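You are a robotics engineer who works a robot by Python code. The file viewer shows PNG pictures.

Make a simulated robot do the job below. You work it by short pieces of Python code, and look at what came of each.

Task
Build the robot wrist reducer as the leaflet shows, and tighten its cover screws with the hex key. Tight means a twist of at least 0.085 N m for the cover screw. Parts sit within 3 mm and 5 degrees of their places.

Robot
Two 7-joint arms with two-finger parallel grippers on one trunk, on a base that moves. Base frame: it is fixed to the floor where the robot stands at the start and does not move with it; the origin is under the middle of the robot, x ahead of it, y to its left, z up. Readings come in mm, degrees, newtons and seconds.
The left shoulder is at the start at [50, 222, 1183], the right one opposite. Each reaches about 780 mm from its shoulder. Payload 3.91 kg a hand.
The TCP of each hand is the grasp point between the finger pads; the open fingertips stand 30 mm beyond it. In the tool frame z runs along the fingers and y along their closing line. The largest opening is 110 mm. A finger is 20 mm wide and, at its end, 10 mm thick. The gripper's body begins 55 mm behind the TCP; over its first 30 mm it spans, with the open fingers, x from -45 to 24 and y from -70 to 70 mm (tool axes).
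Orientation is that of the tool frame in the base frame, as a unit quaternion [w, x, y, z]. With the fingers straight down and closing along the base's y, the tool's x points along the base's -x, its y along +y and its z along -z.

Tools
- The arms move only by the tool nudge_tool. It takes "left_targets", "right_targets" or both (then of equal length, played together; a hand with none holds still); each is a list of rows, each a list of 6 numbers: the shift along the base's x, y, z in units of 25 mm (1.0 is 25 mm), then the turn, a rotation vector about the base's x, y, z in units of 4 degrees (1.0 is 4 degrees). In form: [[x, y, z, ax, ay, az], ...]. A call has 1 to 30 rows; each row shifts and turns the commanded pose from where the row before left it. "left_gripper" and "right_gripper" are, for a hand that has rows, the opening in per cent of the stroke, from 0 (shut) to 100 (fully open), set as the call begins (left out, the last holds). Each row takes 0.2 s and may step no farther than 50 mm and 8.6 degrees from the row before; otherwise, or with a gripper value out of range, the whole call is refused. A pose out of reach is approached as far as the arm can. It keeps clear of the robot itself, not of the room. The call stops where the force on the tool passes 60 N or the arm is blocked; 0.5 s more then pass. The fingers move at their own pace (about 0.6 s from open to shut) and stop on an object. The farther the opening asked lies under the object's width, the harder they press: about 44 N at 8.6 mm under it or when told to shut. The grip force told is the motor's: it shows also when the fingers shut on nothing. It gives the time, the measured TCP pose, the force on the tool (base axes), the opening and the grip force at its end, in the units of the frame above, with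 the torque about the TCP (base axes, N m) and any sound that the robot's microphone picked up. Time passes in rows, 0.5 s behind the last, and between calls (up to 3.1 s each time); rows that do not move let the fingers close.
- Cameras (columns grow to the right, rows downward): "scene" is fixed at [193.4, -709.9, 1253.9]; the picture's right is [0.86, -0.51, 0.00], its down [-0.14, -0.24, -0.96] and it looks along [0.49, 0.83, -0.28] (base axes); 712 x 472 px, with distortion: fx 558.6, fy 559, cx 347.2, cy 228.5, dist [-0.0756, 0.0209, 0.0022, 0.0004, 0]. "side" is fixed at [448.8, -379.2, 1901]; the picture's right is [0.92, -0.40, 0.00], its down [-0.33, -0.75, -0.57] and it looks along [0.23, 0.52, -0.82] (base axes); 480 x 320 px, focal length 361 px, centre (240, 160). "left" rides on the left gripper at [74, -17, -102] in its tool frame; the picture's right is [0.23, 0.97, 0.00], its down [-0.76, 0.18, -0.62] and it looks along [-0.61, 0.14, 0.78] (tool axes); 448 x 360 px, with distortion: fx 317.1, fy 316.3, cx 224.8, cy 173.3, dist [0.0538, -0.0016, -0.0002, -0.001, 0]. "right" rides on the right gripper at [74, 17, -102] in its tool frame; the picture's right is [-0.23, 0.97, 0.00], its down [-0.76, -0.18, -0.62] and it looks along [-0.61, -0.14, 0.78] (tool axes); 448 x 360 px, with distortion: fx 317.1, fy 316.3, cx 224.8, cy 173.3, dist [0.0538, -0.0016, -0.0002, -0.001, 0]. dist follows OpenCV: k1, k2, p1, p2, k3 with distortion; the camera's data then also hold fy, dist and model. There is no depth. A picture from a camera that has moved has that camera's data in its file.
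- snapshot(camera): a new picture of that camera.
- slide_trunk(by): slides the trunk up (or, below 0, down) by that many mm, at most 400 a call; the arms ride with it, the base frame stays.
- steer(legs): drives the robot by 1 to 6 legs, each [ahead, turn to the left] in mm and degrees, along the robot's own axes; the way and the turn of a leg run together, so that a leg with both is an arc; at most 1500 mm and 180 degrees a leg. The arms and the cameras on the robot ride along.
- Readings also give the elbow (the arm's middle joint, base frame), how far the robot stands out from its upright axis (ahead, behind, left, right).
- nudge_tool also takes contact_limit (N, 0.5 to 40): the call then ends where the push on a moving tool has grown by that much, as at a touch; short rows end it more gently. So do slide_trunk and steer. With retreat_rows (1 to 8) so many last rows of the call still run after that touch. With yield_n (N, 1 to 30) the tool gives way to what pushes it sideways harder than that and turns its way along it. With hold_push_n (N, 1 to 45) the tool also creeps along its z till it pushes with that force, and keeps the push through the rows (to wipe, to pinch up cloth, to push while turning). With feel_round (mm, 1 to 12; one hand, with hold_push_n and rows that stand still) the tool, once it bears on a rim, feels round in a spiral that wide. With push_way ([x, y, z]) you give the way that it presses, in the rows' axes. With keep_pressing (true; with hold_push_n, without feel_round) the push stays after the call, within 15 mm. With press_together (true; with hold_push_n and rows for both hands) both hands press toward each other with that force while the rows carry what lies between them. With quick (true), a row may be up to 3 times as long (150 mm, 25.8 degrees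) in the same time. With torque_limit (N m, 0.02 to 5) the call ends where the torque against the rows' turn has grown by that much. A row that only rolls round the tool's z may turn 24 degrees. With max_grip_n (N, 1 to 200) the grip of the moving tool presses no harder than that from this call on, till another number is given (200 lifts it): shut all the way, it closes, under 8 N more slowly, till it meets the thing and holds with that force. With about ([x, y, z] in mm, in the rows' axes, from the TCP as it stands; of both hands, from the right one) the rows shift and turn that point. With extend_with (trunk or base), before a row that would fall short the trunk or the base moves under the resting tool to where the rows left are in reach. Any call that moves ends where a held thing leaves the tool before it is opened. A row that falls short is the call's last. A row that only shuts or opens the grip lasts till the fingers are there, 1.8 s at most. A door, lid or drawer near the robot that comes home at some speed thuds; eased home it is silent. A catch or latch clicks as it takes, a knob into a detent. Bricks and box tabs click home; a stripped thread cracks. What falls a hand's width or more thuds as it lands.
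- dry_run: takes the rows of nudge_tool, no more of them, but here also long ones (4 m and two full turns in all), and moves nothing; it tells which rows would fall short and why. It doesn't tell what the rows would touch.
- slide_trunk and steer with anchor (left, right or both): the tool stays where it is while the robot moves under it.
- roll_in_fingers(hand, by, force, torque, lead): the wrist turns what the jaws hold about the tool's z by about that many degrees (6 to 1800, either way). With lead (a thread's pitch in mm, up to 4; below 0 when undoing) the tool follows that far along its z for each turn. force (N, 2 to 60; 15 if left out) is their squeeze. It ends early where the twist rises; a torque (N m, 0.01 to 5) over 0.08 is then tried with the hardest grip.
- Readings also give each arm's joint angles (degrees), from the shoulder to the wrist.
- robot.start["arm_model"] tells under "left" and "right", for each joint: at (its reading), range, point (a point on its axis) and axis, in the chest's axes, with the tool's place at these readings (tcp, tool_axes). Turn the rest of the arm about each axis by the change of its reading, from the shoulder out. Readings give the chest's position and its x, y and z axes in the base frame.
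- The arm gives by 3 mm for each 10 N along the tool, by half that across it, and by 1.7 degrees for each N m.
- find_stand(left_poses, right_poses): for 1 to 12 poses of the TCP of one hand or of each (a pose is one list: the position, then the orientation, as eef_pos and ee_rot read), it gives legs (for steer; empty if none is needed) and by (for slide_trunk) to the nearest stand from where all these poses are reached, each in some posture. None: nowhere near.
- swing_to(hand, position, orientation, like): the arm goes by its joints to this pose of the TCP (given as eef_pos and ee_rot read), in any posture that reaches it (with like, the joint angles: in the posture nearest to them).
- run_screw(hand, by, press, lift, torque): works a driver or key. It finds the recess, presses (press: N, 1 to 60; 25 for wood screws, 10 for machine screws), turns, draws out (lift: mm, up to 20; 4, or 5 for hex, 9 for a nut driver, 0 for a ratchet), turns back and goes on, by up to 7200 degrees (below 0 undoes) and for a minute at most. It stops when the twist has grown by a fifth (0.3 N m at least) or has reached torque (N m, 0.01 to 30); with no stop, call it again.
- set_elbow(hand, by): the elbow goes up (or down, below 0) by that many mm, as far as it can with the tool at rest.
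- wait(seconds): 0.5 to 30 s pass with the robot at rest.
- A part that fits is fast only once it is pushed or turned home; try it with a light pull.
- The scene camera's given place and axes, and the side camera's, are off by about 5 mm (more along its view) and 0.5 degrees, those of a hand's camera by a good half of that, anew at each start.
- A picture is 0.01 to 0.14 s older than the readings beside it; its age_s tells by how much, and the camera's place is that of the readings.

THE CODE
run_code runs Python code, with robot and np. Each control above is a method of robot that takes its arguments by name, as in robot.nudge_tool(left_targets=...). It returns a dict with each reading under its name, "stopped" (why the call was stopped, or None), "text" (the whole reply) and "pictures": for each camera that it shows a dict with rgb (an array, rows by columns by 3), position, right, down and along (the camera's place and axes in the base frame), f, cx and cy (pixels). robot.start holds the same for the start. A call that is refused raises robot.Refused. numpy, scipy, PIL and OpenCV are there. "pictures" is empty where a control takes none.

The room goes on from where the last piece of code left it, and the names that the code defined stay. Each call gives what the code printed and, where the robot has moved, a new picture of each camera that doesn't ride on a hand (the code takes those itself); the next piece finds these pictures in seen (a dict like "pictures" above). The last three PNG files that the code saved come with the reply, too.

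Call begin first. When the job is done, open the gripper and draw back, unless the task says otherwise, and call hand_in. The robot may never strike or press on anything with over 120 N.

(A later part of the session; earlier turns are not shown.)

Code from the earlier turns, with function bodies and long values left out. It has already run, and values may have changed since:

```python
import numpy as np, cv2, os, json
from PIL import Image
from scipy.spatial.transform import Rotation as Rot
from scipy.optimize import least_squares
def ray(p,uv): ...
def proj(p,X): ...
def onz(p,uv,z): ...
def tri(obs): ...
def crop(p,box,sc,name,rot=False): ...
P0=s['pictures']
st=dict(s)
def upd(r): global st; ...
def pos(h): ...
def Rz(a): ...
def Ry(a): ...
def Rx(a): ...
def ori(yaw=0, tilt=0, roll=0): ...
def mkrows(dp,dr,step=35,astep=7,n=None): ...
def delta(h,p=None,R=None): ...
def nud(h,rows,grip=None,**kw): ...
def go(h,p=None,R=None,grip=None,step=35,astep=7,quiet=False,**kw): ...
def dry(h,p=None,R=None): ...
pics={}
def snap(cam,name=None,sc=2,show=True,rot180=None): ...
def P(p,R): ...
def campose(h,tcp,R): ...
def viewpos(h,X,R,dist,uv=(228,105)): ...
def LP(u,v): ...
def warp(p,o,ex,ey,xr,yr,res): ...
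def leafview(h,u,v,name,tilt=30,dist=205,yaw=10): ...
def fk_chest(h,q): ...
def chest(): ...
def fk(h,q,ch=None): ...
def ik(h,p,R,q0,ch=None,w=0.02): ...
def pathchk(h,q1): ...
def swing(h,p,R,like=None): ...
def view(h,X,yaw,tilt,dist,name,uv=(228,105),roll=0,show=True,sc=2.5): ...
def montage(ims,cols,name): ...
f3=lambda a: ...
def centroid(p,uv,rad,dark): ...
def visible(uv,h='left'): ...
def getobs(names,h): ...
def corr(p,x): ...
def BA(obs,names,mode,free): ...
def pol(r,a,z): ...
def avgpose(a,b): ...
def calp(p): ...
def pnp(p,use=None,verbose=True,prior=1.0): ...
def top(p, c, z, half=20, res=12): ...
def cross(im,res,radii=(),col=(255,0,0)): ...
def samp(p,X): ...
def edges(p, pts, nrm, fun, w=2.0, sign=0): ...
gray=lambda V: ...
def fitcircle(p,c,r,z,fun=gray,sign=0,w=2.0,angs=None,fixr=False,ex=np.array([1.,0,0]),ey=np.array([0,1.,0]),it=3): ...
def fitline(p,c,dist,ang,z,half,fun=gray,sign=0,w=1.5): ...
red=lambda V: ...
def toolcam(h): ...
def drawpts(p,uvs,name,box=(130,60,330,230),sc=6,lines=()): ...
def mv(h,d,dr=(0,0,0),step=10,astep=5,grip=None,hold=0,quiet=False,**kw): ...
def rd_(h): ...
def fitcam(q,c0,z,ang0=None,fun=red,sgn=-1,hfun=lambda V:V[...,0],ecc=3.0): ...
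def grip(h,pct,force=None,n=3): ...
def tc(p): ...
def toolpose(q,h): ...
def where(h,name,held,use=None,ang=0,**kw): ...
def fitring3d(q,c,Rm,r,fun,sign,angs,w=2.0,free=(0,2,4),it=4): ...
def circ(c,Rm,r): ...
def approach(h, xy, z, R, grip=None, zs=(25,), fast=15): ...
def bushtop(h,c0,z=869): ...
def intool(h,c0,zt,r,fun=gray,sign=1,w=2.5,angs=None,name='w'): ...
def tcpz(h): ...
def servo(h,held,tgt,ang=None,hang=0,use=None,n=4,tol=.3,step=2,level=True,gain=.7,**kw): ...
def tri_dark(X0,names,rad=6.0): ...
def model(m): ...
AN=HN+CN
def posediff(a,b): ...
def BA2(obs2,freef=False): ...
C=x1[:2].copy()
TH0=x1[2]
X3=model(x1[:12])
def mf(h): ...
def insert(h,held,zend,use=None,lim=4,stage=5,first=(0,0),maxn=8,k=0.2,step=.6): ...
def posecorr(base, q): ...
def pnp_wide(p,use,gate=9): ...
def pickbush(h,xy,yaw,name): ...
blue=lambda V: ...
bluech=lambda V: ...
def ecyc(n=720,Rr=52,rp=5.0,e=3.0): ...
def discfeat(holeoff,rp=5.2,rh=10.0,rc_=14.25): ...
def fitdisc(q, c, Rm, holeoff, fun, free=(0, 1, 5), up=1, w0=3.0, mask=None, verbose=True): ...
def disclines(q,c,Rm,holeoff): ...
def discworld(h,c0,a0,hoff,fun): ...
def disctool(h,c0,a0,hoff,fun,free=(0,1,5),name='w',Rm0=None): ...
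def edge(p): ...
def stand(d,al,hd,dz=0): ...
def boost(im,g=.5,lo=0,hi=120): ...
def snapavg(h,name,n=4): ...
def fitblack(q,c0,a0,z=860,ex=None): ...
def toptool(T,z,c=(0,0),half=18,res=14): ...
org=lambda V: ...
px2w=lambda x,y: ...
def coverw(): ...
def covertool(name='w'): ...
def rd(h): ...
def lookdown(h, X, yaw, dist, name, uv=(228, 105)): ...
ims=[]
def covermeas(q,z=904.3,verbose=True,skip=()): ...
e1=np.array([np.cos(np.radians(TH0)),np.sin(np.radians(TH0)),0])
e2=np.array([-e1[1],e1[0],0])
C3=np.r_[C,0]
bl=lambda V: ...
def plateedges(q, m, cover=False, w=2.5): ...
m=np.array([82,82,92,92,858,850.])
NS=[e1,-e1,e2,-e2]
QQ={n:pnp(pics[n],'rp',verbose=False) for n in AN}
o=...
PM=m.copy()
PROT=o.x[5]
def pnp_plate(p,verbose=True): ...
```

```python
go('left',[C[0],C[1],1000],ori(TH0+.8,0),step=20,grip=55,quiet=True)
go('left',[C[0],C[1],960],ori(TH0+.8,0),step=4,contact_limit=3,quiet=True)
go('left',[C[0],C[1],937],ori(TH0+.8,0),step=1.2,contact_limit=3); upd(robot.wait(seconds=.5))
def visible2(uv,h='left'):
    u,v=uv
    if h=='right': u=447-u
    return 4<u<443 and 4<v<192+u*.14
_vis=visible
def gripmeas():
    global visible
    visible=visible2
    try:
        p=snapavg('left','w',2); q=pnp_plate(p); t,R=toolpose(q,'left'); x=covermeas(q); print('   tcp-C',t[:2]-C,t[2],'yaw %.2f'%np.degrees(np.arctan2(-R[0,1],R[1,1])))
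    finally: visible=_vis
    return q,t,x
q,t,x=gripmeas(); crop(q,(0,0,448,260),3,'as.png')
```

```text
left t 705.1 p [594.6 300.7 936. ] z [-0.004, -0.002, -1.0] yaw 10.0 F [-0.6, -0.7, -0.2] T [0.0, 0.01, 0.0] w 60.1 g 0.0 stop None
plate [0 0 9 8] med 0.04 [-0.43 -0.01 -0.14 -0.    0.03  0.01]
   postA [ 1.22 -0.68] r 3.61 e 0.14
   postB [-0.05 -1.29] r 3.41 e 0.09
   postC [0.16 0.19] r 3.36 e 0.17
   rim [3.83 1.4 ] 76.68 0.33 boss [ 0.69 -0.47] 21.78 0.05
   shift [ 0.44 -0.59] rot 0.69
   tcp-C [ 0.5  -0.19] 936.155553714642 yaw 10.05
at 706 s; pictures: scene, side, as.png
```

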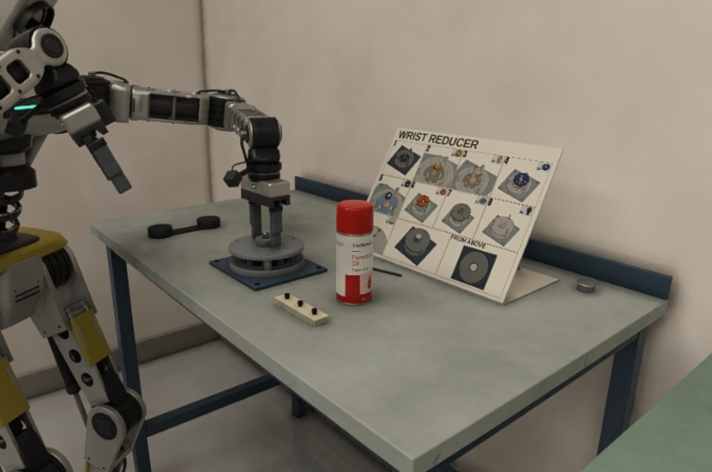

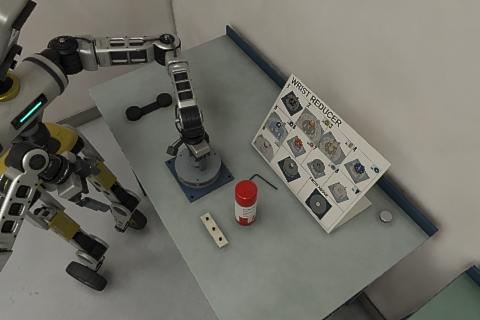

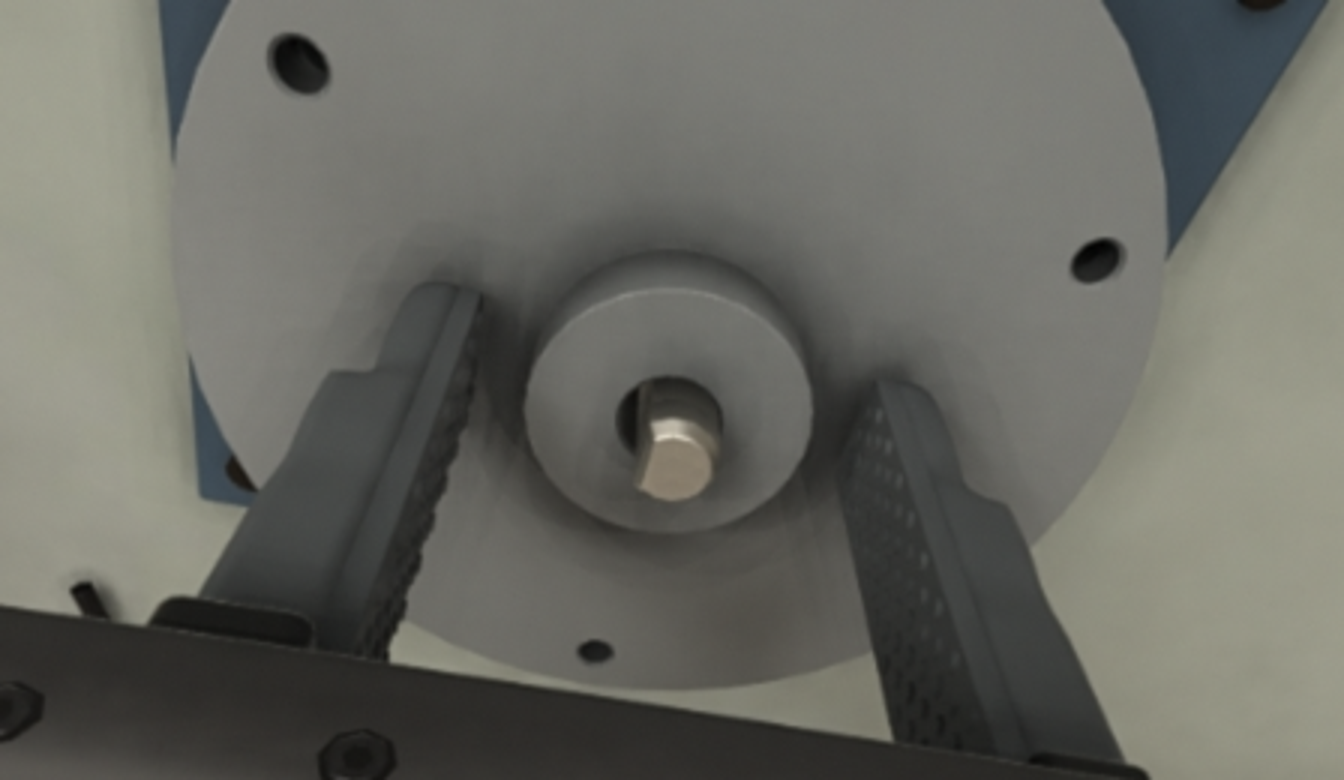

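```python
def shaftrel(q):
    c,r,e=fitcircle(q,C,5.6,930,gray,-1,w=1.2,angs=np.arange(-30,111,5),fixr=True); cb,rb,e2=fitcircle(q,C,21.9,918.3,gray,0,w=1.5); print('   boss-shaft',cb-c)
shaftrel(q)
grip('left',0,7,n=8); grip('left',0,25,n=3)
q,t,x=gripmeas(); shaftrel(q)
for i in range(4):
    dy=-x[1]*.8 if abs(x[1])>.2 else 0; da=-np.degrees(x[2]) if abs(np.degrees(x[2]))>.17 else 0
    if dy==0 and da==0: break
    mv('left',(0,dy,0),(0,0,da*(1 if i==0 else .8)),step=.2,astep=.2,hold=3)
    q,t,x=gripmeas(); shaftrel(q)
```

```text
boss-shaft [-0.27 -0.81]
left t 708.6 p [594.6 300.8 936.1] z [-0.004, -0.002, -1.0] yaw 10.0 F [0.3, 0.2, 0.2] T [0.02, 0.01, -0.03] w 43.0 g 9.7 stop None
left t 709.3 p [594.6 300.8 936.1] z [-0.004, -0.002, -1.0] yaw 10.0 F [0.4, -0.4, -0.3] T [0.02, -0.02, 0.02] w 43.1 g 26.1 stop None
plate [0 0 9 8] med 0.05 [-0.36 -0.03 -0.09 -0.    0.03  0.01]
   postA [ 1.27 -0.53] r 3.58 e 0.10
   postB [-0.04 -1.19] r 3.44 e 0.08
   postC [0.14 0.39] r 3.29 e 0.14
   rim [2.09 0.91] 76.92 0.54 boss [ 0.71 -0.32] 21.78 0.09
   shift [ 0.45 -0.44] rot 0.72
   tcp-C [ 0.59 -0.12] 936.2100144533118 yaw 10.06
   boss-shaft [-0.34 -0.73]
left t 710.8 p [594.6 300.8 936.1] z [-0.004, -0.0, -1.0] yaw 9.8 F [-0.5, -0.3, 1.2] T [0.04, 0.0, 0.08] w 43.1 g 25.4 stop None
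plate [0 0 9 8] med 0.07 [-0.35 -0.12  0.03 -0.    0.02  0.01]
   postA [ 0.84 -0.54] r 3.51 e 0.09
   postB [-0.6  -1.28] r 3.46 e 0.07
   postC [-0.32  0.21] r 3.34 e 0.15
   rim [3.59 1.48] 76.50 0.50 boss [ 0.26 -0.38] 21.79 0.07
   shift [-0.03 -0.54] rot 0.72
   tcp-C [ 0.12 -0.23] 936.2723426336885 yaw 9.75
   boss-shaft [-0.33 -0.71]
left t 712.6 p [593.5 300.3 936.5] z [-0.006, -0.0, -1.0] yaw 8.8 F [0.3, 0.3, -1.3] T [-0.01, 0.03, -0.01] w 43.1 g 25.3 stop None
plate [0 0 8 8] med 0.06 [-0.27 -0.08  0.   -0.    0.02  0.  ]
   postA [-0.48 -0.2 ] r 3.68 e 0.13
   postB [-0.37 -0.33] r 3.41 e 0.08
   postC [-0.75 -0.19] r 3.33 e 0.17
   rim [2.73 1.6 ] 75.82 0.43 boss [-0.22 -0.05] 21.81 0.09
   shift [-0.53 -0.24] rot 0.01
   tcp-C [-0.4  0.1] 936.3192527626184 yaw 8.76
   boss-shaft [-0.97 -0.28]
left t 713.5 p [593.7 300.2 937. ] z [-0.006, -0.0, -1.0] yaw 8.8 F [0.8, -0.2, -1.7] T [0.01, 0.05, -0.01] w 43.1 g 25.4 stop None
plate [0 0 8 8] med 0.04 [-0.18 -0.07  0.02 -0.    0.01  0.  ]
   postA [-0.05 -0.37] r 3.71 e 0.13
   postB [-0.1  -0.06] r 3.42 e 0.08
   postC [-0.02 -0.07] r 3.38 e 0.20
   rim [3.35 1.63] 76.40 0.23 boss [0.27 0.05] 21.89 0.08
   shift [-0.06 -0.16] rot 0.04
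   tcp-C [-0.2   0.11] 936.7947697692179 yaw 8.77
   boss-shaft [-0.43 -0.2 ]
at 714 s; pictures: scene, side
```

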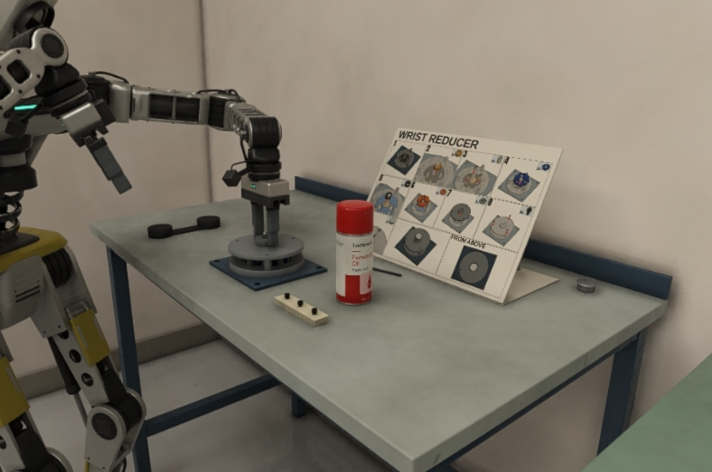

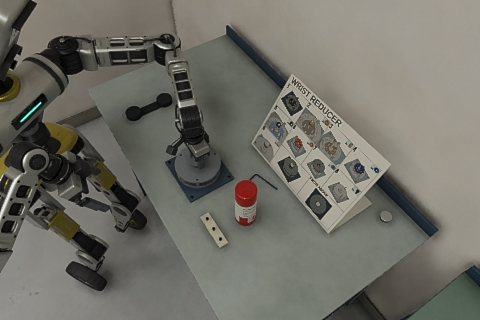

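```python
grip('left',50,n=4)
mv('left',(0,0,25),step=2.5,quiet=True)
mv('left',(0,0,40),step=10,grip=100,quiet=True)
ims=[]
for k in('postA','postB','postC'):
    X=np.r_[X3[k][:2],904]; p=lookdown('left',X,0,200,'hole'+k,uv=(228,45))
    if p is not None: ims.append(cross(boost(top(calp(p),X,904,8,28),.7,0,130),28,(3.45,)))
montage(ims,3,'at.png')
view('left',[C[0],C[1],890],9,-14,345,'t3',uv=(228,98),show=False); covermeas(pnp_plate(snapavg('left','t3',3)));
```

```text
left t 715.4 p [593.6 300.1 936.8] z [-0.006, -0.0, -1.0] yaw 8.8 F [-0.5, 0.1, -0.2] T [0.0, -0.02, 0.02] w 54.9 g 0.0 stop None
left t 720.2 p [612.9 247.  984.1] z [-0.285, -0.073, -0.956] yaw 0.6 F [0.5, 0.0, 0.0] T [0.0, -0.03, -0.01] w 110.0 g 0.1 stop None
left t 722.6 p [594.1 360.3 985.2] z [-0.275, -0.077, -0.958] yaw 0.6 F [-0.4, -0.3, -0.1] T [0.01, -0.03, 0.0] w 110.0 g 0.0 stop None
left t 725.0 p [703.3 319.6 982.1] z [-0.277, -0.075, -0.958] yaw 0.5 F [0.0, 0.0, 0.1] T [-0.01, -0.06, -0.01] w 110.0 g 0.1 stop None
left t 727.2 p [ 580.7  276.  1112. ] z [-0.238, -0.035, -0.971] yaw 9.0 F [0.5, -0.2, -0.4] T [0.01, -0.01, 0.0] w 110.0 g 0.0 stop None
t3 cam in tool [  73.24  -17.56 -102.91] [95.5, 37.1, -77.3, 79.5, -74.1, 103.7, -76.0]
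plate [20 32 32 38] med 0.13 [ 0.05 -0.17 -0.09  0.01 -0.03  0.03]
   postA [0.09 0.32] r 3.36 e 0.15
   postB [-0.01  0.21] r 3.36 e 0.21
   postC [-0.08  0.22] r 3.25 e 0.19
   rim [-0.04  0.38] 76.75 0.14 boss [0.04 0.33] 21.79 0.12
   shift [-0.    0.25] rot 0.02
at 728 s; pictures: scene, side, at.png
```

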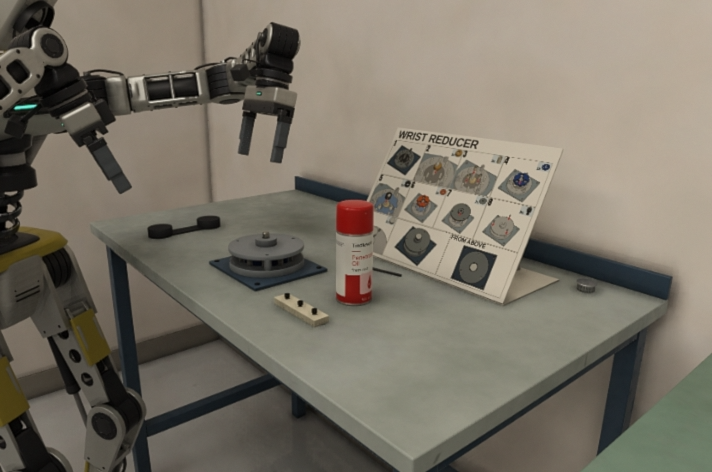

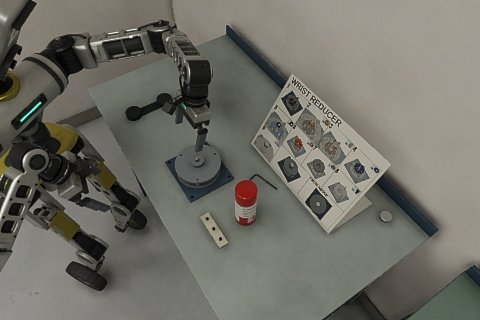

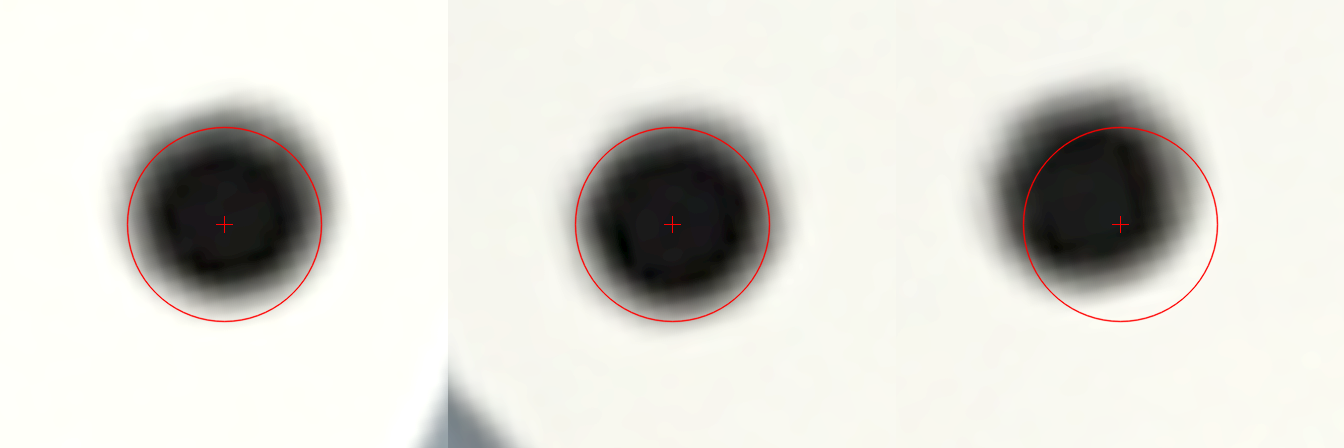

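```python
go('left',[520,380,1170],ori(-20,0),step=25,quiet=True)
go('right',[150,120,1180],ori(-48,0),step=25,quiet=True)
print(st['left_elbow'],st['right_elbow'],st['stands out'],st['right_joint angles'],st['left_joint angles'])
def base(): b=st['robot x, y, heading']; print('base',b,np.round(edge(b)),st.get('stopped')); return b
upd(robot.steer(legs=[[-70,0]])); b=base()
upd(robot.steer(legs=[[0,-80.7-b[2]]])); b=base()
upd(robot.steer(legs=[[edge(b)[1]-475,0]])); b=base()
upd(robot.steer(legs=[[0,-8-b[2]]])); b=base()
```

```text
[611.1, 642.5, 1269.0] [-108.2, 65.8, 1248.1] [416.0, 293.0, 503.0, 546.0] [113.3, 63.7, -76.6, 120.5, -61.8, 112.9, -116.1] [114.3, 50.8, -84.3, 111.2, -66.0, 106.6, -87.0]
base [80.0, 575.3, -48.4] [-274.  951.] None
base [81.6, 571.9, -80.7] [-273.  947.] None
base [160.8, 111.5, -80.4] [-270.  480.] None
base [158.5, 109.9, -9.7] [-272.  479.] None
at 741 s; pictures: scene, side
```

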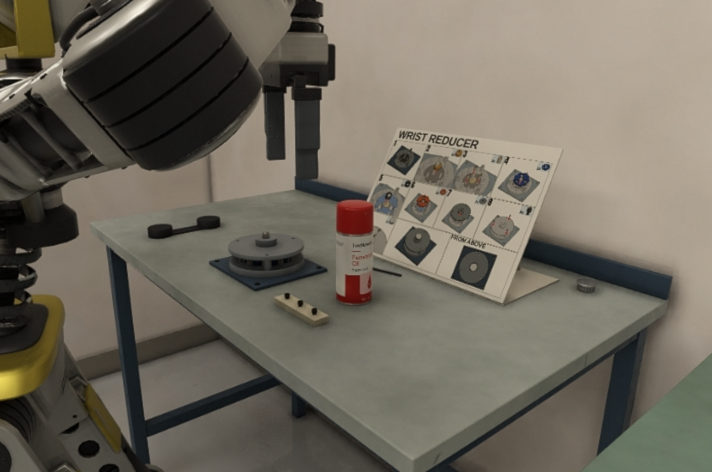

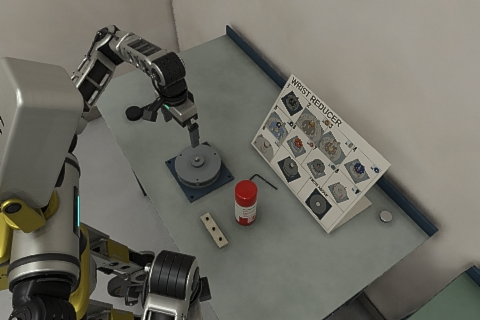

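```python
qg=calp(pics['g0']); qf=calp(pics['f0'])
f6=lambda a:(np.array(a,float)+.5)/6-.5+[130,60]
SC=[]
for a,b in [((388,563),(430,885)),((576,597),(742,752)),((757,632),(1095,603))]:
    X,e=tri([(qg,f3(a)),(qf,f6(b))]); print(X,e); SC.append(X)
crop(pics['c5'],(0,0,448,260),3,'au.png'); crop(pics['c3'],(0,0,200,200),5,'av.png')
print(tri([(P0['scene'],(354.5,204)),(P0['side'],(246,188.5))]))
print(pos('left'),pos('right'),st['right_elbow'])
```

```text
[567.38  32.38 872.09] [array([-0.1, -0.1]), array([0.1, 0.1])]
[561.48  71.71 871.1 ] [array([0.2, 0.3]), array([-0.3, -0.1])]
[554.77 111.72 871.74] [array([-0., -0.]), array([0., 0.])]
(array([ 669.43,   80.91, 1024.72]), [array([-1.7, -0.1]), array([1. , 0.2])])
[ 552.5  248.8 1170.5] [ 427.8 -191.1 1179.9] [259.4, -392.6, 1246.3]
at 741 s; pictures: au.png, av.png
```

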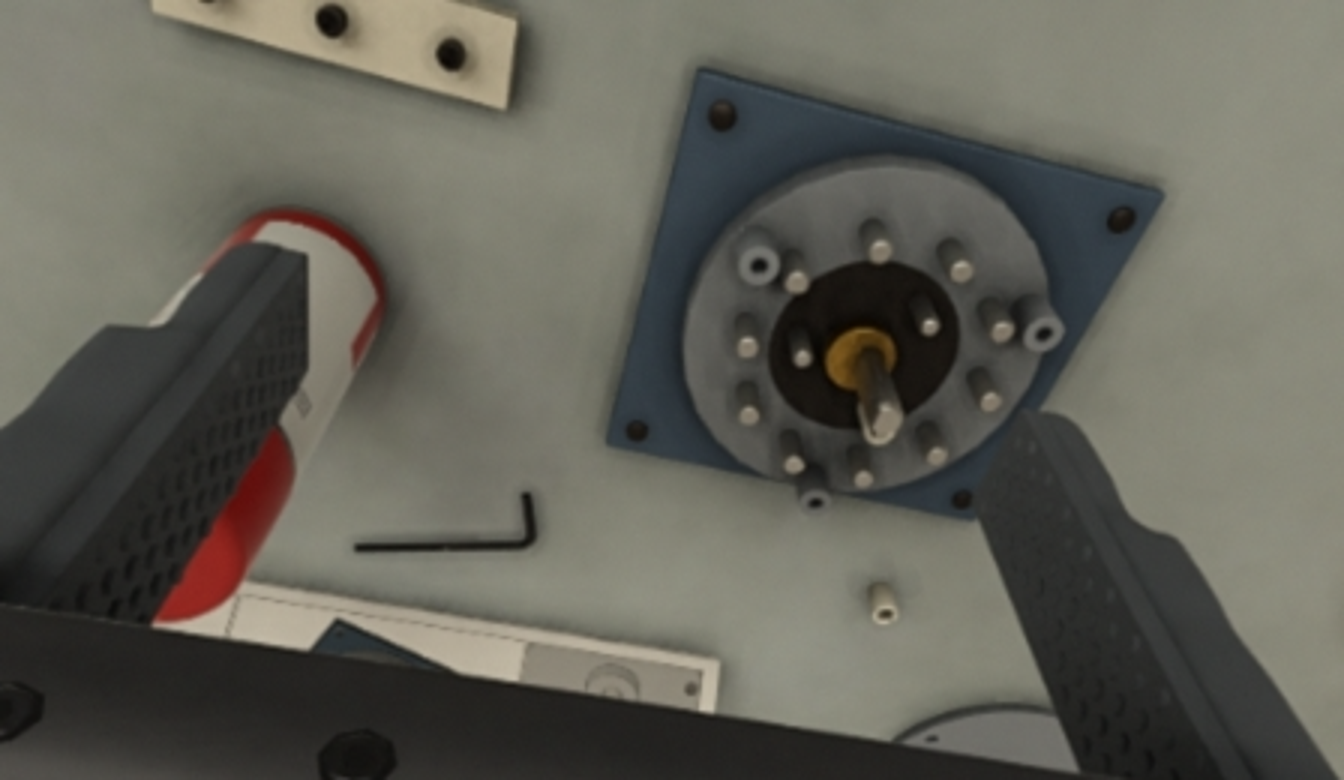

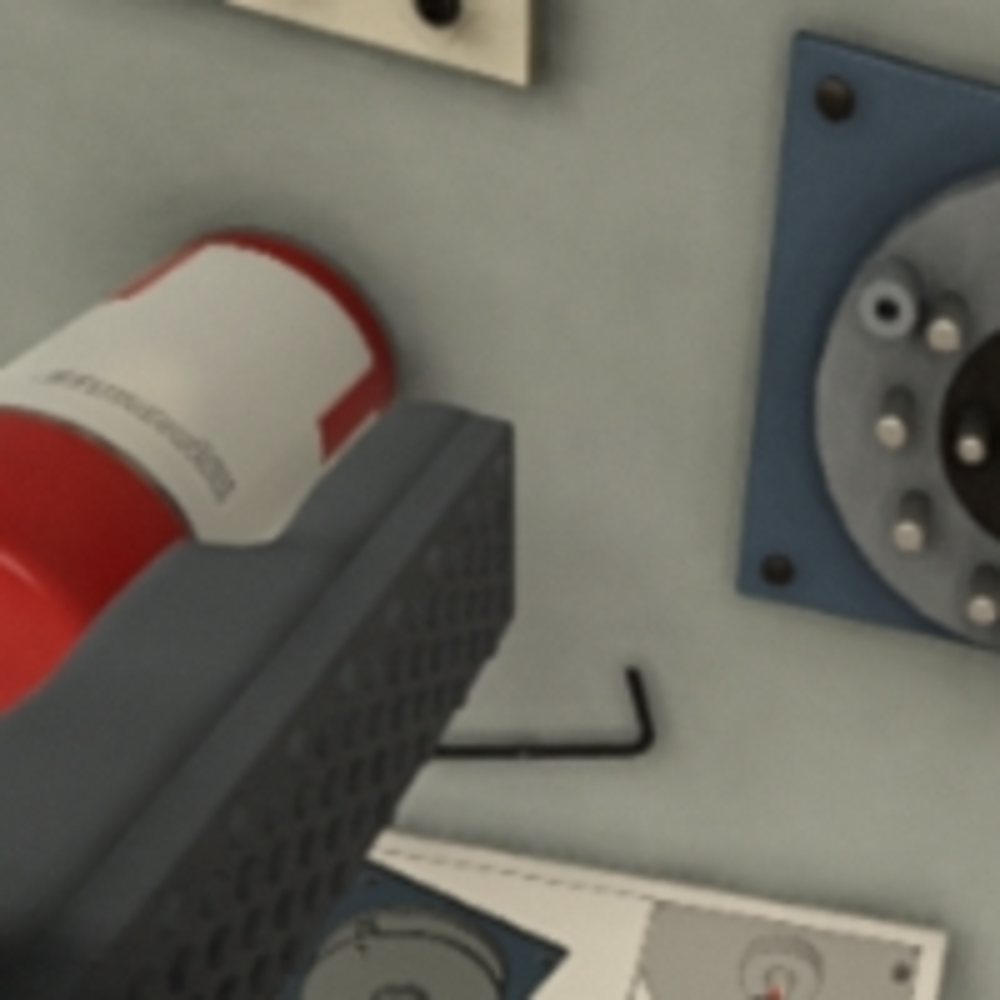

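```python
go('left',[510,140,1080],ori(10,0),step=20,quiet=True)
S3=SC[2]
for i,(y_,t_,d_) in enumerate([(0,-10,185),(0,10,175),(0,35,175),(-40,10,175)]):
    if view('left',S3,y_,t_,d_,'s%d'%i,show=False) is not None: snapavg('left','s%d'%i,4)
ims=[]
for i in range(4):
    q=calp(pics['s%d'%i]); uv=proj(q,S3).round().astype(int)
    ims.append(boost(drawpts(q,[],None,box=(uv[0]-22,uv[1]-28,uv[0]+22,uv[1]+20),sc=9),.6,0,190))
montage(ims,4,'aw.png')
montage([cross(boost(top(calp(pics['s%d'%i]),S3,873,10,20),.8,0,70),20,(5,)) for i in range(4)],4,'ax.png')
```

```text
left t 744.7 p [560.6 106.7 937.2] z [-0.173, -0.001, -0.985] yaw -0.3 F [0.2, 0.3, 0.0] T [0.0, 0.01, 0.01] w 110.0 g 0.0 stop None
s0 cam in tool [  75.13  -15.9  -102.97] [88.6, 26.0, -98.8, 98.4, -82.7, 82.1, -99.4]
left t 746.3 p [544.1 112.9 925.8] z [0.179, -0.002, -0.984] yaw -0.1 F [0.1, -0.6, -0.6] T [0.02, 0.0, 0.01] w 110.0 g 0.1 stop None
s1 cam in tool [  73.83  -16.8  -104.46] [91.3, 26.6, -105.0, 115.4, -105.5, 78.2, -79.1]
left t 748.1 p [520.4 107.8 913.9] z [0.572, 0.001, -0.82] yaw -0.1 F [-0.1, -0.8, 0.8] T [0.02, -0.02, -0.03] w 110.0 g 0.1 stop None
s2 cam in tool [  73.11  -15.85 -104.36] [89.9, 17.5, -115.0, 127.7, -135.0, 90.9, -52.9]
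left t 750.3 p [544.6 118.3 926.5] z [0.126, -0.12, -0.985] yaw -40.2 F [-0.6, 0.2, 0.2] T [0.0, -0.03, 0.01] w 110.0 g 0.0 stop None
s3 cam in tool [  73.55  -17.46 -104.58] [98.6, 30.2, -113.1, 117.3, -100.9, 64.1, -121.0]
at 751 s; pictures: scene, side, aw.png, ax.png
```

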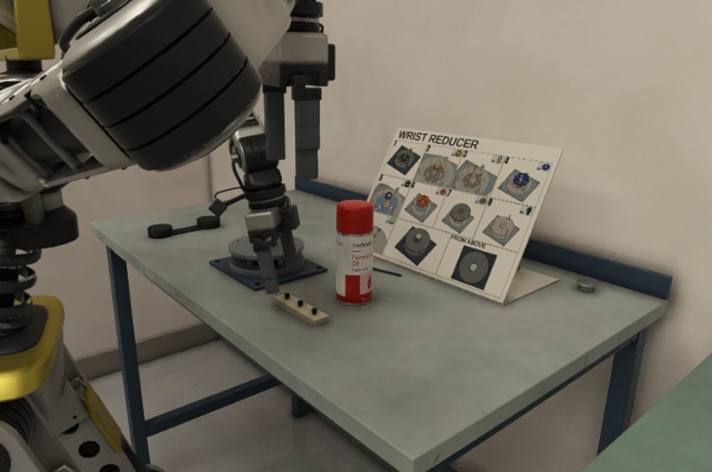

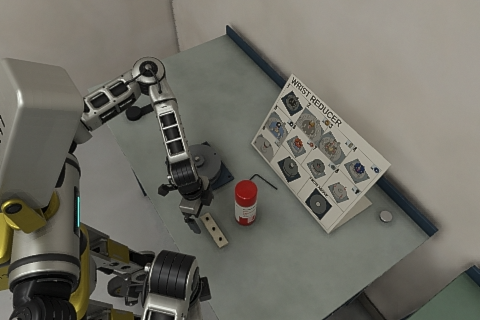

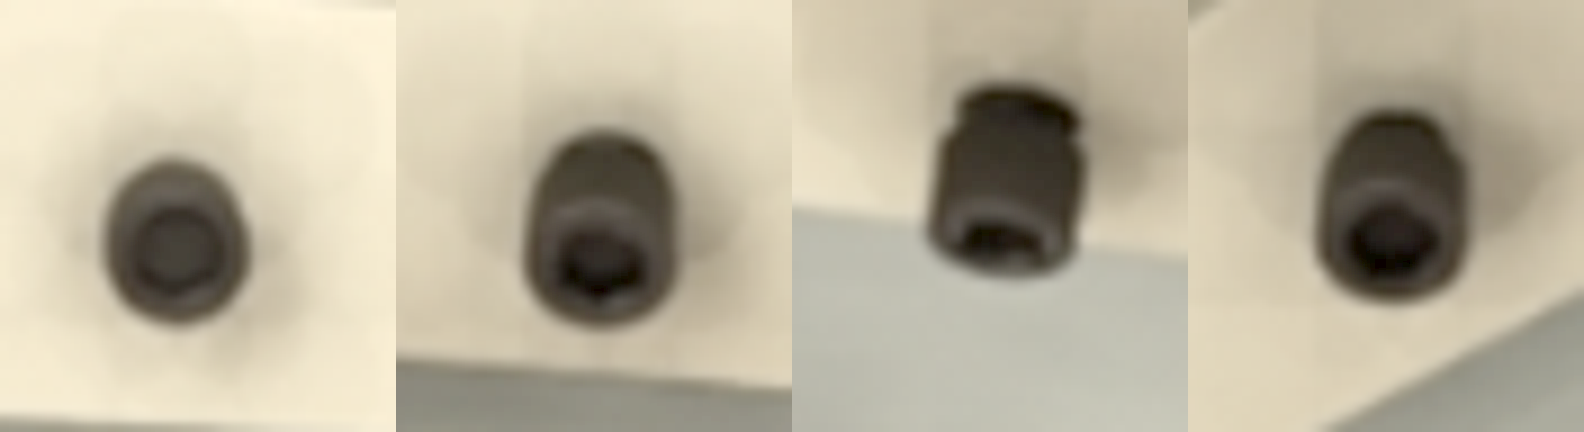

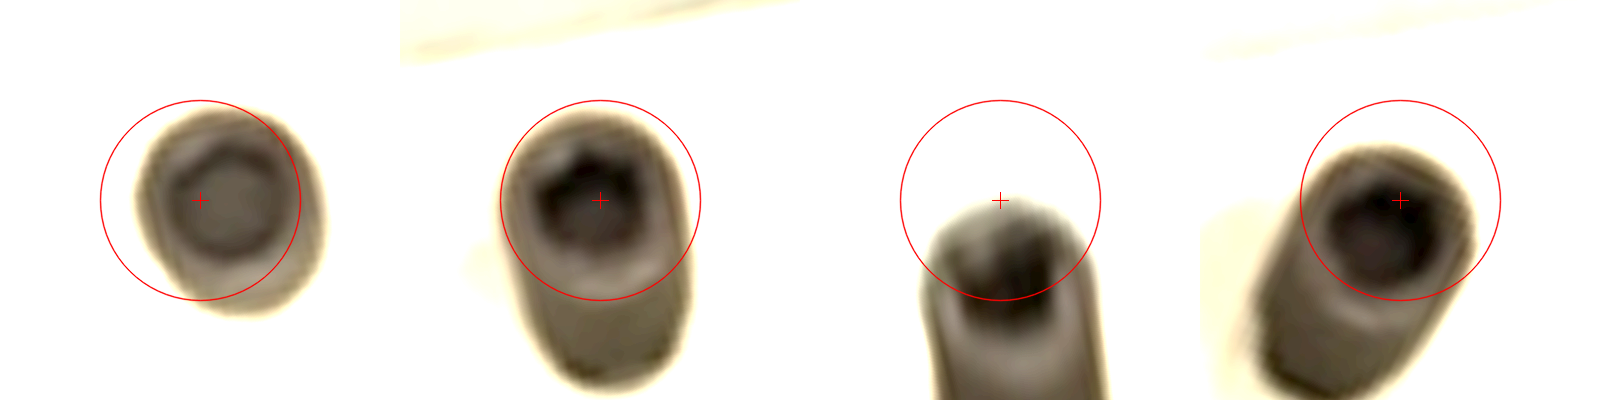

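```python
ob=[]
for i,c0 in enumerate([(555.1,110.4),(555,112.2),(551,111.5),(553.4,112.6)]):
    q=calp(pics['s%d'%i]); vd=np.degrees(np.arctan2(*(np.array(c0)-q['position'][:2])[::-1]))
    c,r,e=fitcircle(q,c0,4.3,873,gray,1,w=1.5,angs=vd+np.arange(-95,96,5)); print(c,r,e); ob.append((q,proj(q,np.r_[c,873])))
print(tri(ob))
for a,b in[((851,575),(1192,362)),((308,468),(232,817)),((292,597),(366,966))]:
    print(tri([(qg,f3(a)),(qf,f6(b))]))
q=calp(pics['s2']); X=tri(ob)[0]; uv=proj(q,X).round().astype(int)
Image.fromarray(boost(drawpts(q,[],None,box=(uv[0]-22,uv[1]-32,uv[0]+22,uv[1]+16),sc=14,lines=[proj(q,circ(X-[0,0,dz],np.eye(3),r_)) for dz,r_ in((0,4.25),(6,4.25),(9,3.3))]),.6,0,190)).save('ay.png')
```

```text
[554.97 110.34] 4.71608953641548 0.08233618347030269
[554.62 112.16] 4.723334228356237 0.0575685063204352
[550.23 111.28] 4.617191523047712 0.1464457082911439
[552.95 112.6 ] 4.740343278928523 0.10628154138861401
(array([555.62, 111.62, 870.22]), [array([1.7, 0.1]), array([-1.1, -1.8]), array([-0.7,  0.2]), array([0.8, 1.2])])
(array([536.17, 127.47, 864.28]), [array([-0.9, -1.5]), array([1.9, 0.9])])
(array([557.4 ,  10.28, 861.92]), [array([0.1, 0.2]), array([-0.2, -0.1])])
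(array([586.33,  15.  , 862.59]), [array([-0.3, -0.4]), array([0.4, 0.2])])
at 751 s; pictures: ay.png
```

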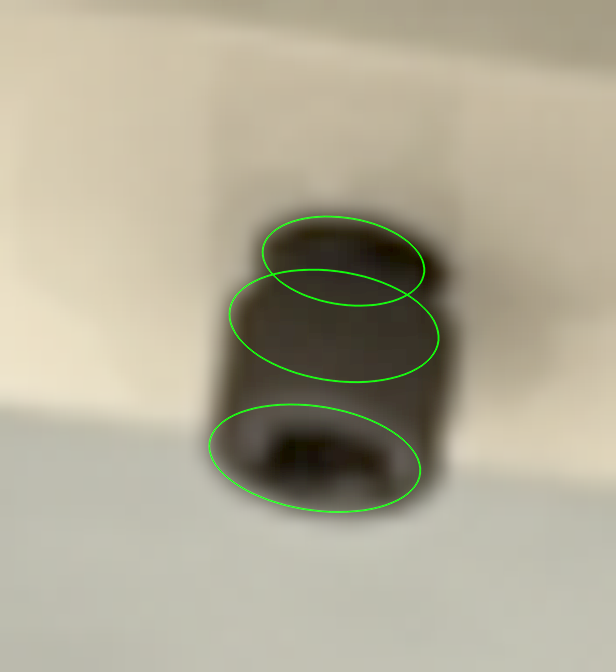

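```python
ST=870.7
def headfit(q,c0,z,r=4.7):
    vd=np.degrees(np.arctan2(*(np.array(c0[:2])-q['position'][:2])[::-1]))
    c=c0[:2]
    for w in(3,1.2): c,rr,e=fitcircle(q,c,r,z,gray,1,w=w,angs=vd+np.arange(-95,96,5),fixr=True)
    return c,e
def overscrew(xy,yaw):
    h='left'
    go(h,[xy[0],xy[1],max(935,min(pos(h)[2],960))],ori(yaw,0),grip=26,step=12,quiet=True)
    go(h,[xy[0],xy[1],910],ori(yaw,0),step=2,astep=1,contact_limit=3,quiet=True); upd(robot.wait(seconds=.5))
    q=calp(snap(h,'w',show=False)); t,R=toolpose(q,h); c,e=headfit(q,xy,ST); print('head',c,e,'tcp',t)
    if np.linalg.norm(c-xy[:2])>3.5: print('unexpected'); return None
    r=mv(h,np.r_[c-t[:2],895-t[2]],step=.8,contact_limit=2.5,hold=2,quiet=True)
    for k in range(3):
        q=calp(snap(h,'w',show=False)); t,R=toolpose(q,h); c,e=headfit(q,c,ST); ci=(np.r_[c,ST]-t)@R; print('in tool',ci,e,st['stopped'])
        if (abs(ci[1])<.55 and abs(ci[0])<1.2 and 23.3<ci[2]<25.2) or k==2: break
        mv(h,R@(np.array([ci[0]+.3,ci[1],ci[2]-24.3])*.7),step=.4,contact_limit=2.5,hold=2,quiet=True)
    return ci
ci=overscrew(np.array([555.6,111.6]),-10)
drawpts(pics['w'],[],'az.png',box=(170,85,280,180),sc=7);
```

```text
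head [555.11 110.4 ] 0.0963788622553734 tcp [555.74 110.06 908.97]
in tool [ 1.53 -0.25 23.27] 0.09667957988029752 None
in tool [-0.41 -0.34 24.86] 0.06218613374370907 None
at 762 s; pictures: scene, side, az.png
```

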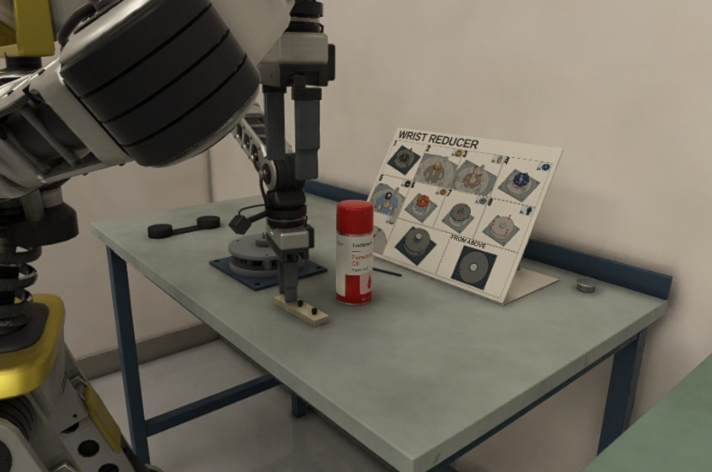

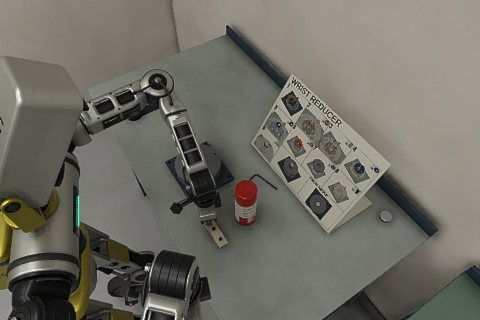

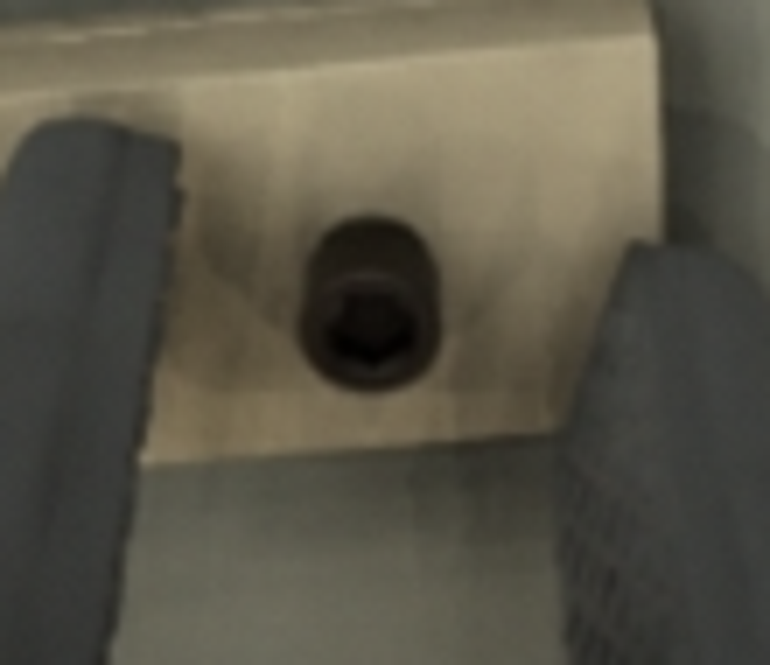

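```python
def takescrew(name,down=0):
    h='left'
    if down: mv(h,(0,0,-down),step=.3,contact_limit=2.5,hold=2,quiet=True)
    q=calp(snap(h,'w',show=False)); t,R=toolpose(q,h); c,e=headfit(q,t,ST); ci=(np.r_[c,ST]-t)@R; print('in tool',ci)
    grip(h,0,7,n=10); grip(h,0,25,n=3)
    a1=drawpts(snapavg(h,'sg0',3),[],None,box=(190,100,260,170),sc=8)
    r=mv(h,(0,0,16),step=.8,contact_limit=5); mv(h,(0,0,20),step=3,quiet=True)
    a2=drawpts(snapavg(h,'sg1',4),[],None,box=(190,100,260,170),sc=8)
    montage([boost(a1,.6,0,170),boost(a2,.6,0,170)],2,name); return ci
ci=takescrew('ba.png',1.0)
```

```text
in tool [-0.4  -0.31 24.8 ]
left t 766.7 p [556.2 110.7 896.1] z [0.004, -0.0, -1.0] yaw -10.1 F [-0.8, 0.5, -0.2] T [0.0, 0.05, -0.02] w 9.2 g 9.8 stop None
left t 767.4 p [556.2 110.7 896.1] z [0.004, -0.0, -1.0] yaw -10.1 F [0.8, 0.0, -0.6] T [0.0, -0.02, 0.02] w 8.8 g 27.5 stop None
left t 771.6 p [556.4 111.8 910.1] z [0.004, -0.0, -1.0] yaw -10.2 F [-0.4, 0.1, 0.1] T [-0.02, 0.0, 0.03] w 8.8 g 27.8 stop None
at 773 s; pictures: scene, side, ba.png
```

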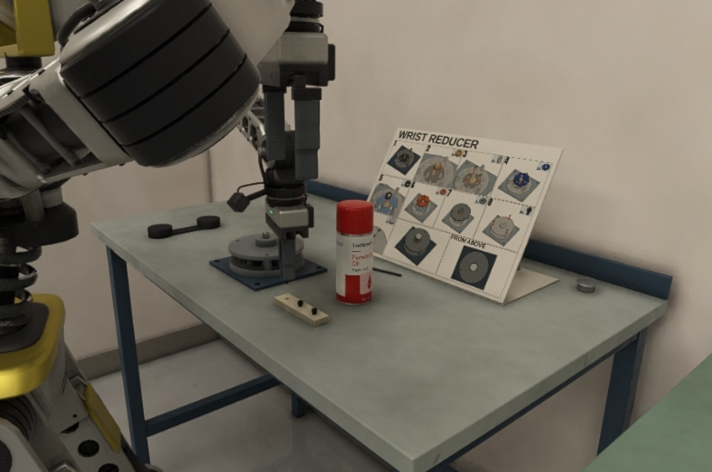

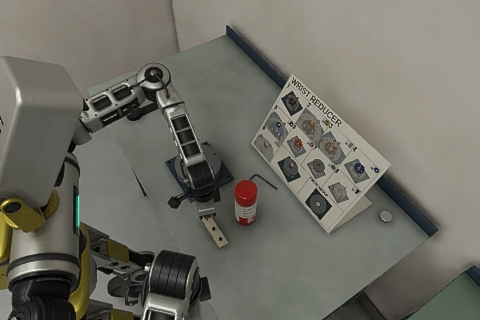

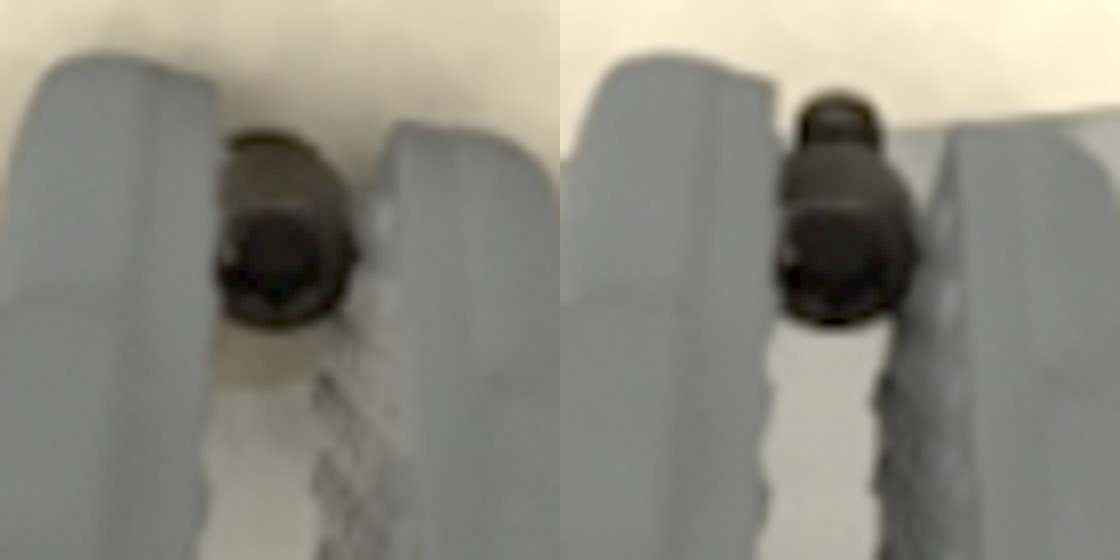

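```python
T=tc(pics['sg1']); zt=ci[2]
c,e=headfit(T,(-.4,0),zt); print('head',c,e)
for L in(14,16,18,20,22):
    cc_,r,e=fitcircle(T,(-.4+(18-L)*.53,0),2.8,zt+L,gray,1,w=1.5,angs=np.arange(-75,76,5),fixr=True); print(L,cc_,round(e,2))
CT=904.3
def coverpnp(p,skip=(),verbose=True,shift=(0,.2)):
    q0=calp(p); q=q0; h=p['cam']; Tt=toolcam(h); cc=C+shift; w=st[h+'_grip_width']/2
    feats=[(np.r_[cc,CT],76.75,3,-1,'rim'),(np.r_[cc,CT+14],21.8,6,0,'boss')]+[(np.r_[X3[k][:2]+shift,CT],3.5,24,1,k) for k in('postA','postB','postC') if k not in skip]
    hull=[proj(Tt,[[x,sg*(w+dy),z] for x in(-12,12) for dy,z in((-1.5,32),(11,32),(19,10),(19,-50),(-1.5,-50))]) for sg in(-1,1)]+[proj(Tt,[[x,y,z] for x in(-6,6) for y in(-6,6) for z in(20,46)])]
    M=np.zeros((360,448),np.uint8)
    for hu in hull: cv2.fillConvexPoly(M,cv2.convexHull(np.clip(hu,-2000,2000).astype(np.int32)),1)
    M=cv2.dilate(M,np.ones((7,7),np.uint8))
    for it in range(3):
        O=[]
        for fi,(c,r,da,sg,nm) in enumerate(feats):
            A=np.radians(np.arange(0,360,da)); n=np.c_[np.cos(A),np.sin(A),0*A]; X=c+r*n; uv=proj(q,X); v=X-q['position']
            ok=np.array([visible2(u,h) and not M[int(u[1]),int(u[0])] for u in uv])&(v@q['along']>0)
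            if nm in('rim','boss'): ok&=((v*n).sum(1)>0)|(nm=='rim')&(np.linalg.norm(v[:,:2],axis=1)<0)
            if nm!='boss':
                Y=q['position']+v*((CT+14-q['position'][2])/v[:,2])[:,None]; ok&=np.linalg.norm(Y[:,:2]-cc,axis=1)>25
            if ok.sum()<4: continue
            d,s_=edges(q,X[ok],n[ok],(lambda V:V[...,0]+V[...,2]*.3) if nm=='rim' else gray,2.2 if it==0 else 1.0,0 if nm=='rim' else sg)
            U=proj(q,X[ok]+d[:,None]*n[ok]); O+=[(fi,u) for u,s1 in zip(U,s_) if s1>.25]
        PL=plateedges(q,PM,True,2.5 if it==0 else 1.2); PL=[o for o in PL if not M[int(o[1][1]),int(o[1][0])]]
        I=np.array([o[0] for o in O]);U=np.array([o[1] for o in O]);Cc=np.array([f[0] for f in feats])[I];Rr=np.array([f[1] for f in feats])[I]
        def f(x):
            qq=corr(q0,x[:6]); X=onz(qq,U,Cc[:,2]); res=[(np.linalg.norm((X-Cc)[:,:2],axis=1)-Rr-x[6]*(I>=2))/.35]
            if PL:
                Ip=np.array([o[0] for o in PL]); Xp=onz(qq,np.array([o[1] for o in PL]),PM[4])-C3; res.append(((Xp*np.array(NS)[Ip]).sum(1)-PM[Ip])/.7)
            return np.concatenate(res+[x/np.array([.6,.6,.6,.1,.1,.1,.3])])
        o=least_squares(f,np.zeros(7),loss='cauchy' if it else 'soft_l1'); q=corr(q0,o.x[:6])
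    if verbose: print('  cover fit n',np.bincount(I,minlength=len(feats)),len(PL),'med %.2f'%(np.median(abs(o.fun[:len(I)]))*.35),o.x)
    q['U']=np.vstack([U]+[o_[1][None] for o_ in PL]); return q
mv('left',(0,0,70),step=15,quiet=True)
tg=X3['postC']; R_=ori(TH0,0)
go('left',[560,240,1005],R_,step=20,quiet=True)
go('left',[tg[0],tg[1],1000],R_,step=20,quiet=True)
go('left',[tg[0],tg[1],972],R_,step=4,contact_limit=3); upd(robot.wait(seconds=.5))
q=coverpnp(snap('left','w',show=False)); drawpts(q,q['U'],'bb.png',box=(0,0,448,260),sc=3);
```

```text
head [-0.34  0.49] 0.14322810245450857
14 [1.12 0.17] 0.06
16 [0.12 0.42] 0.07
18 [-0.88  0.64] 0.09
20 [-1.9   0.89] 0.07
22 [-2.9  1.1] 0.09
left t 780.4 p [660.8 311.3 971.2] z [0.0, -0.002, -1.0] yaw 9.5 F [0.0, 0.8, 0.2] T [0.02, 0.02, 0.02] w 8.8 g 27.3 stop None
  cover fit n [37 14  0  0  9] 31 med 0.11 [-0.12 -0.38 -0.45  0.06  0.03 -0.04  0.05]
at 781 s; pictures: scene, side, bb.png
```

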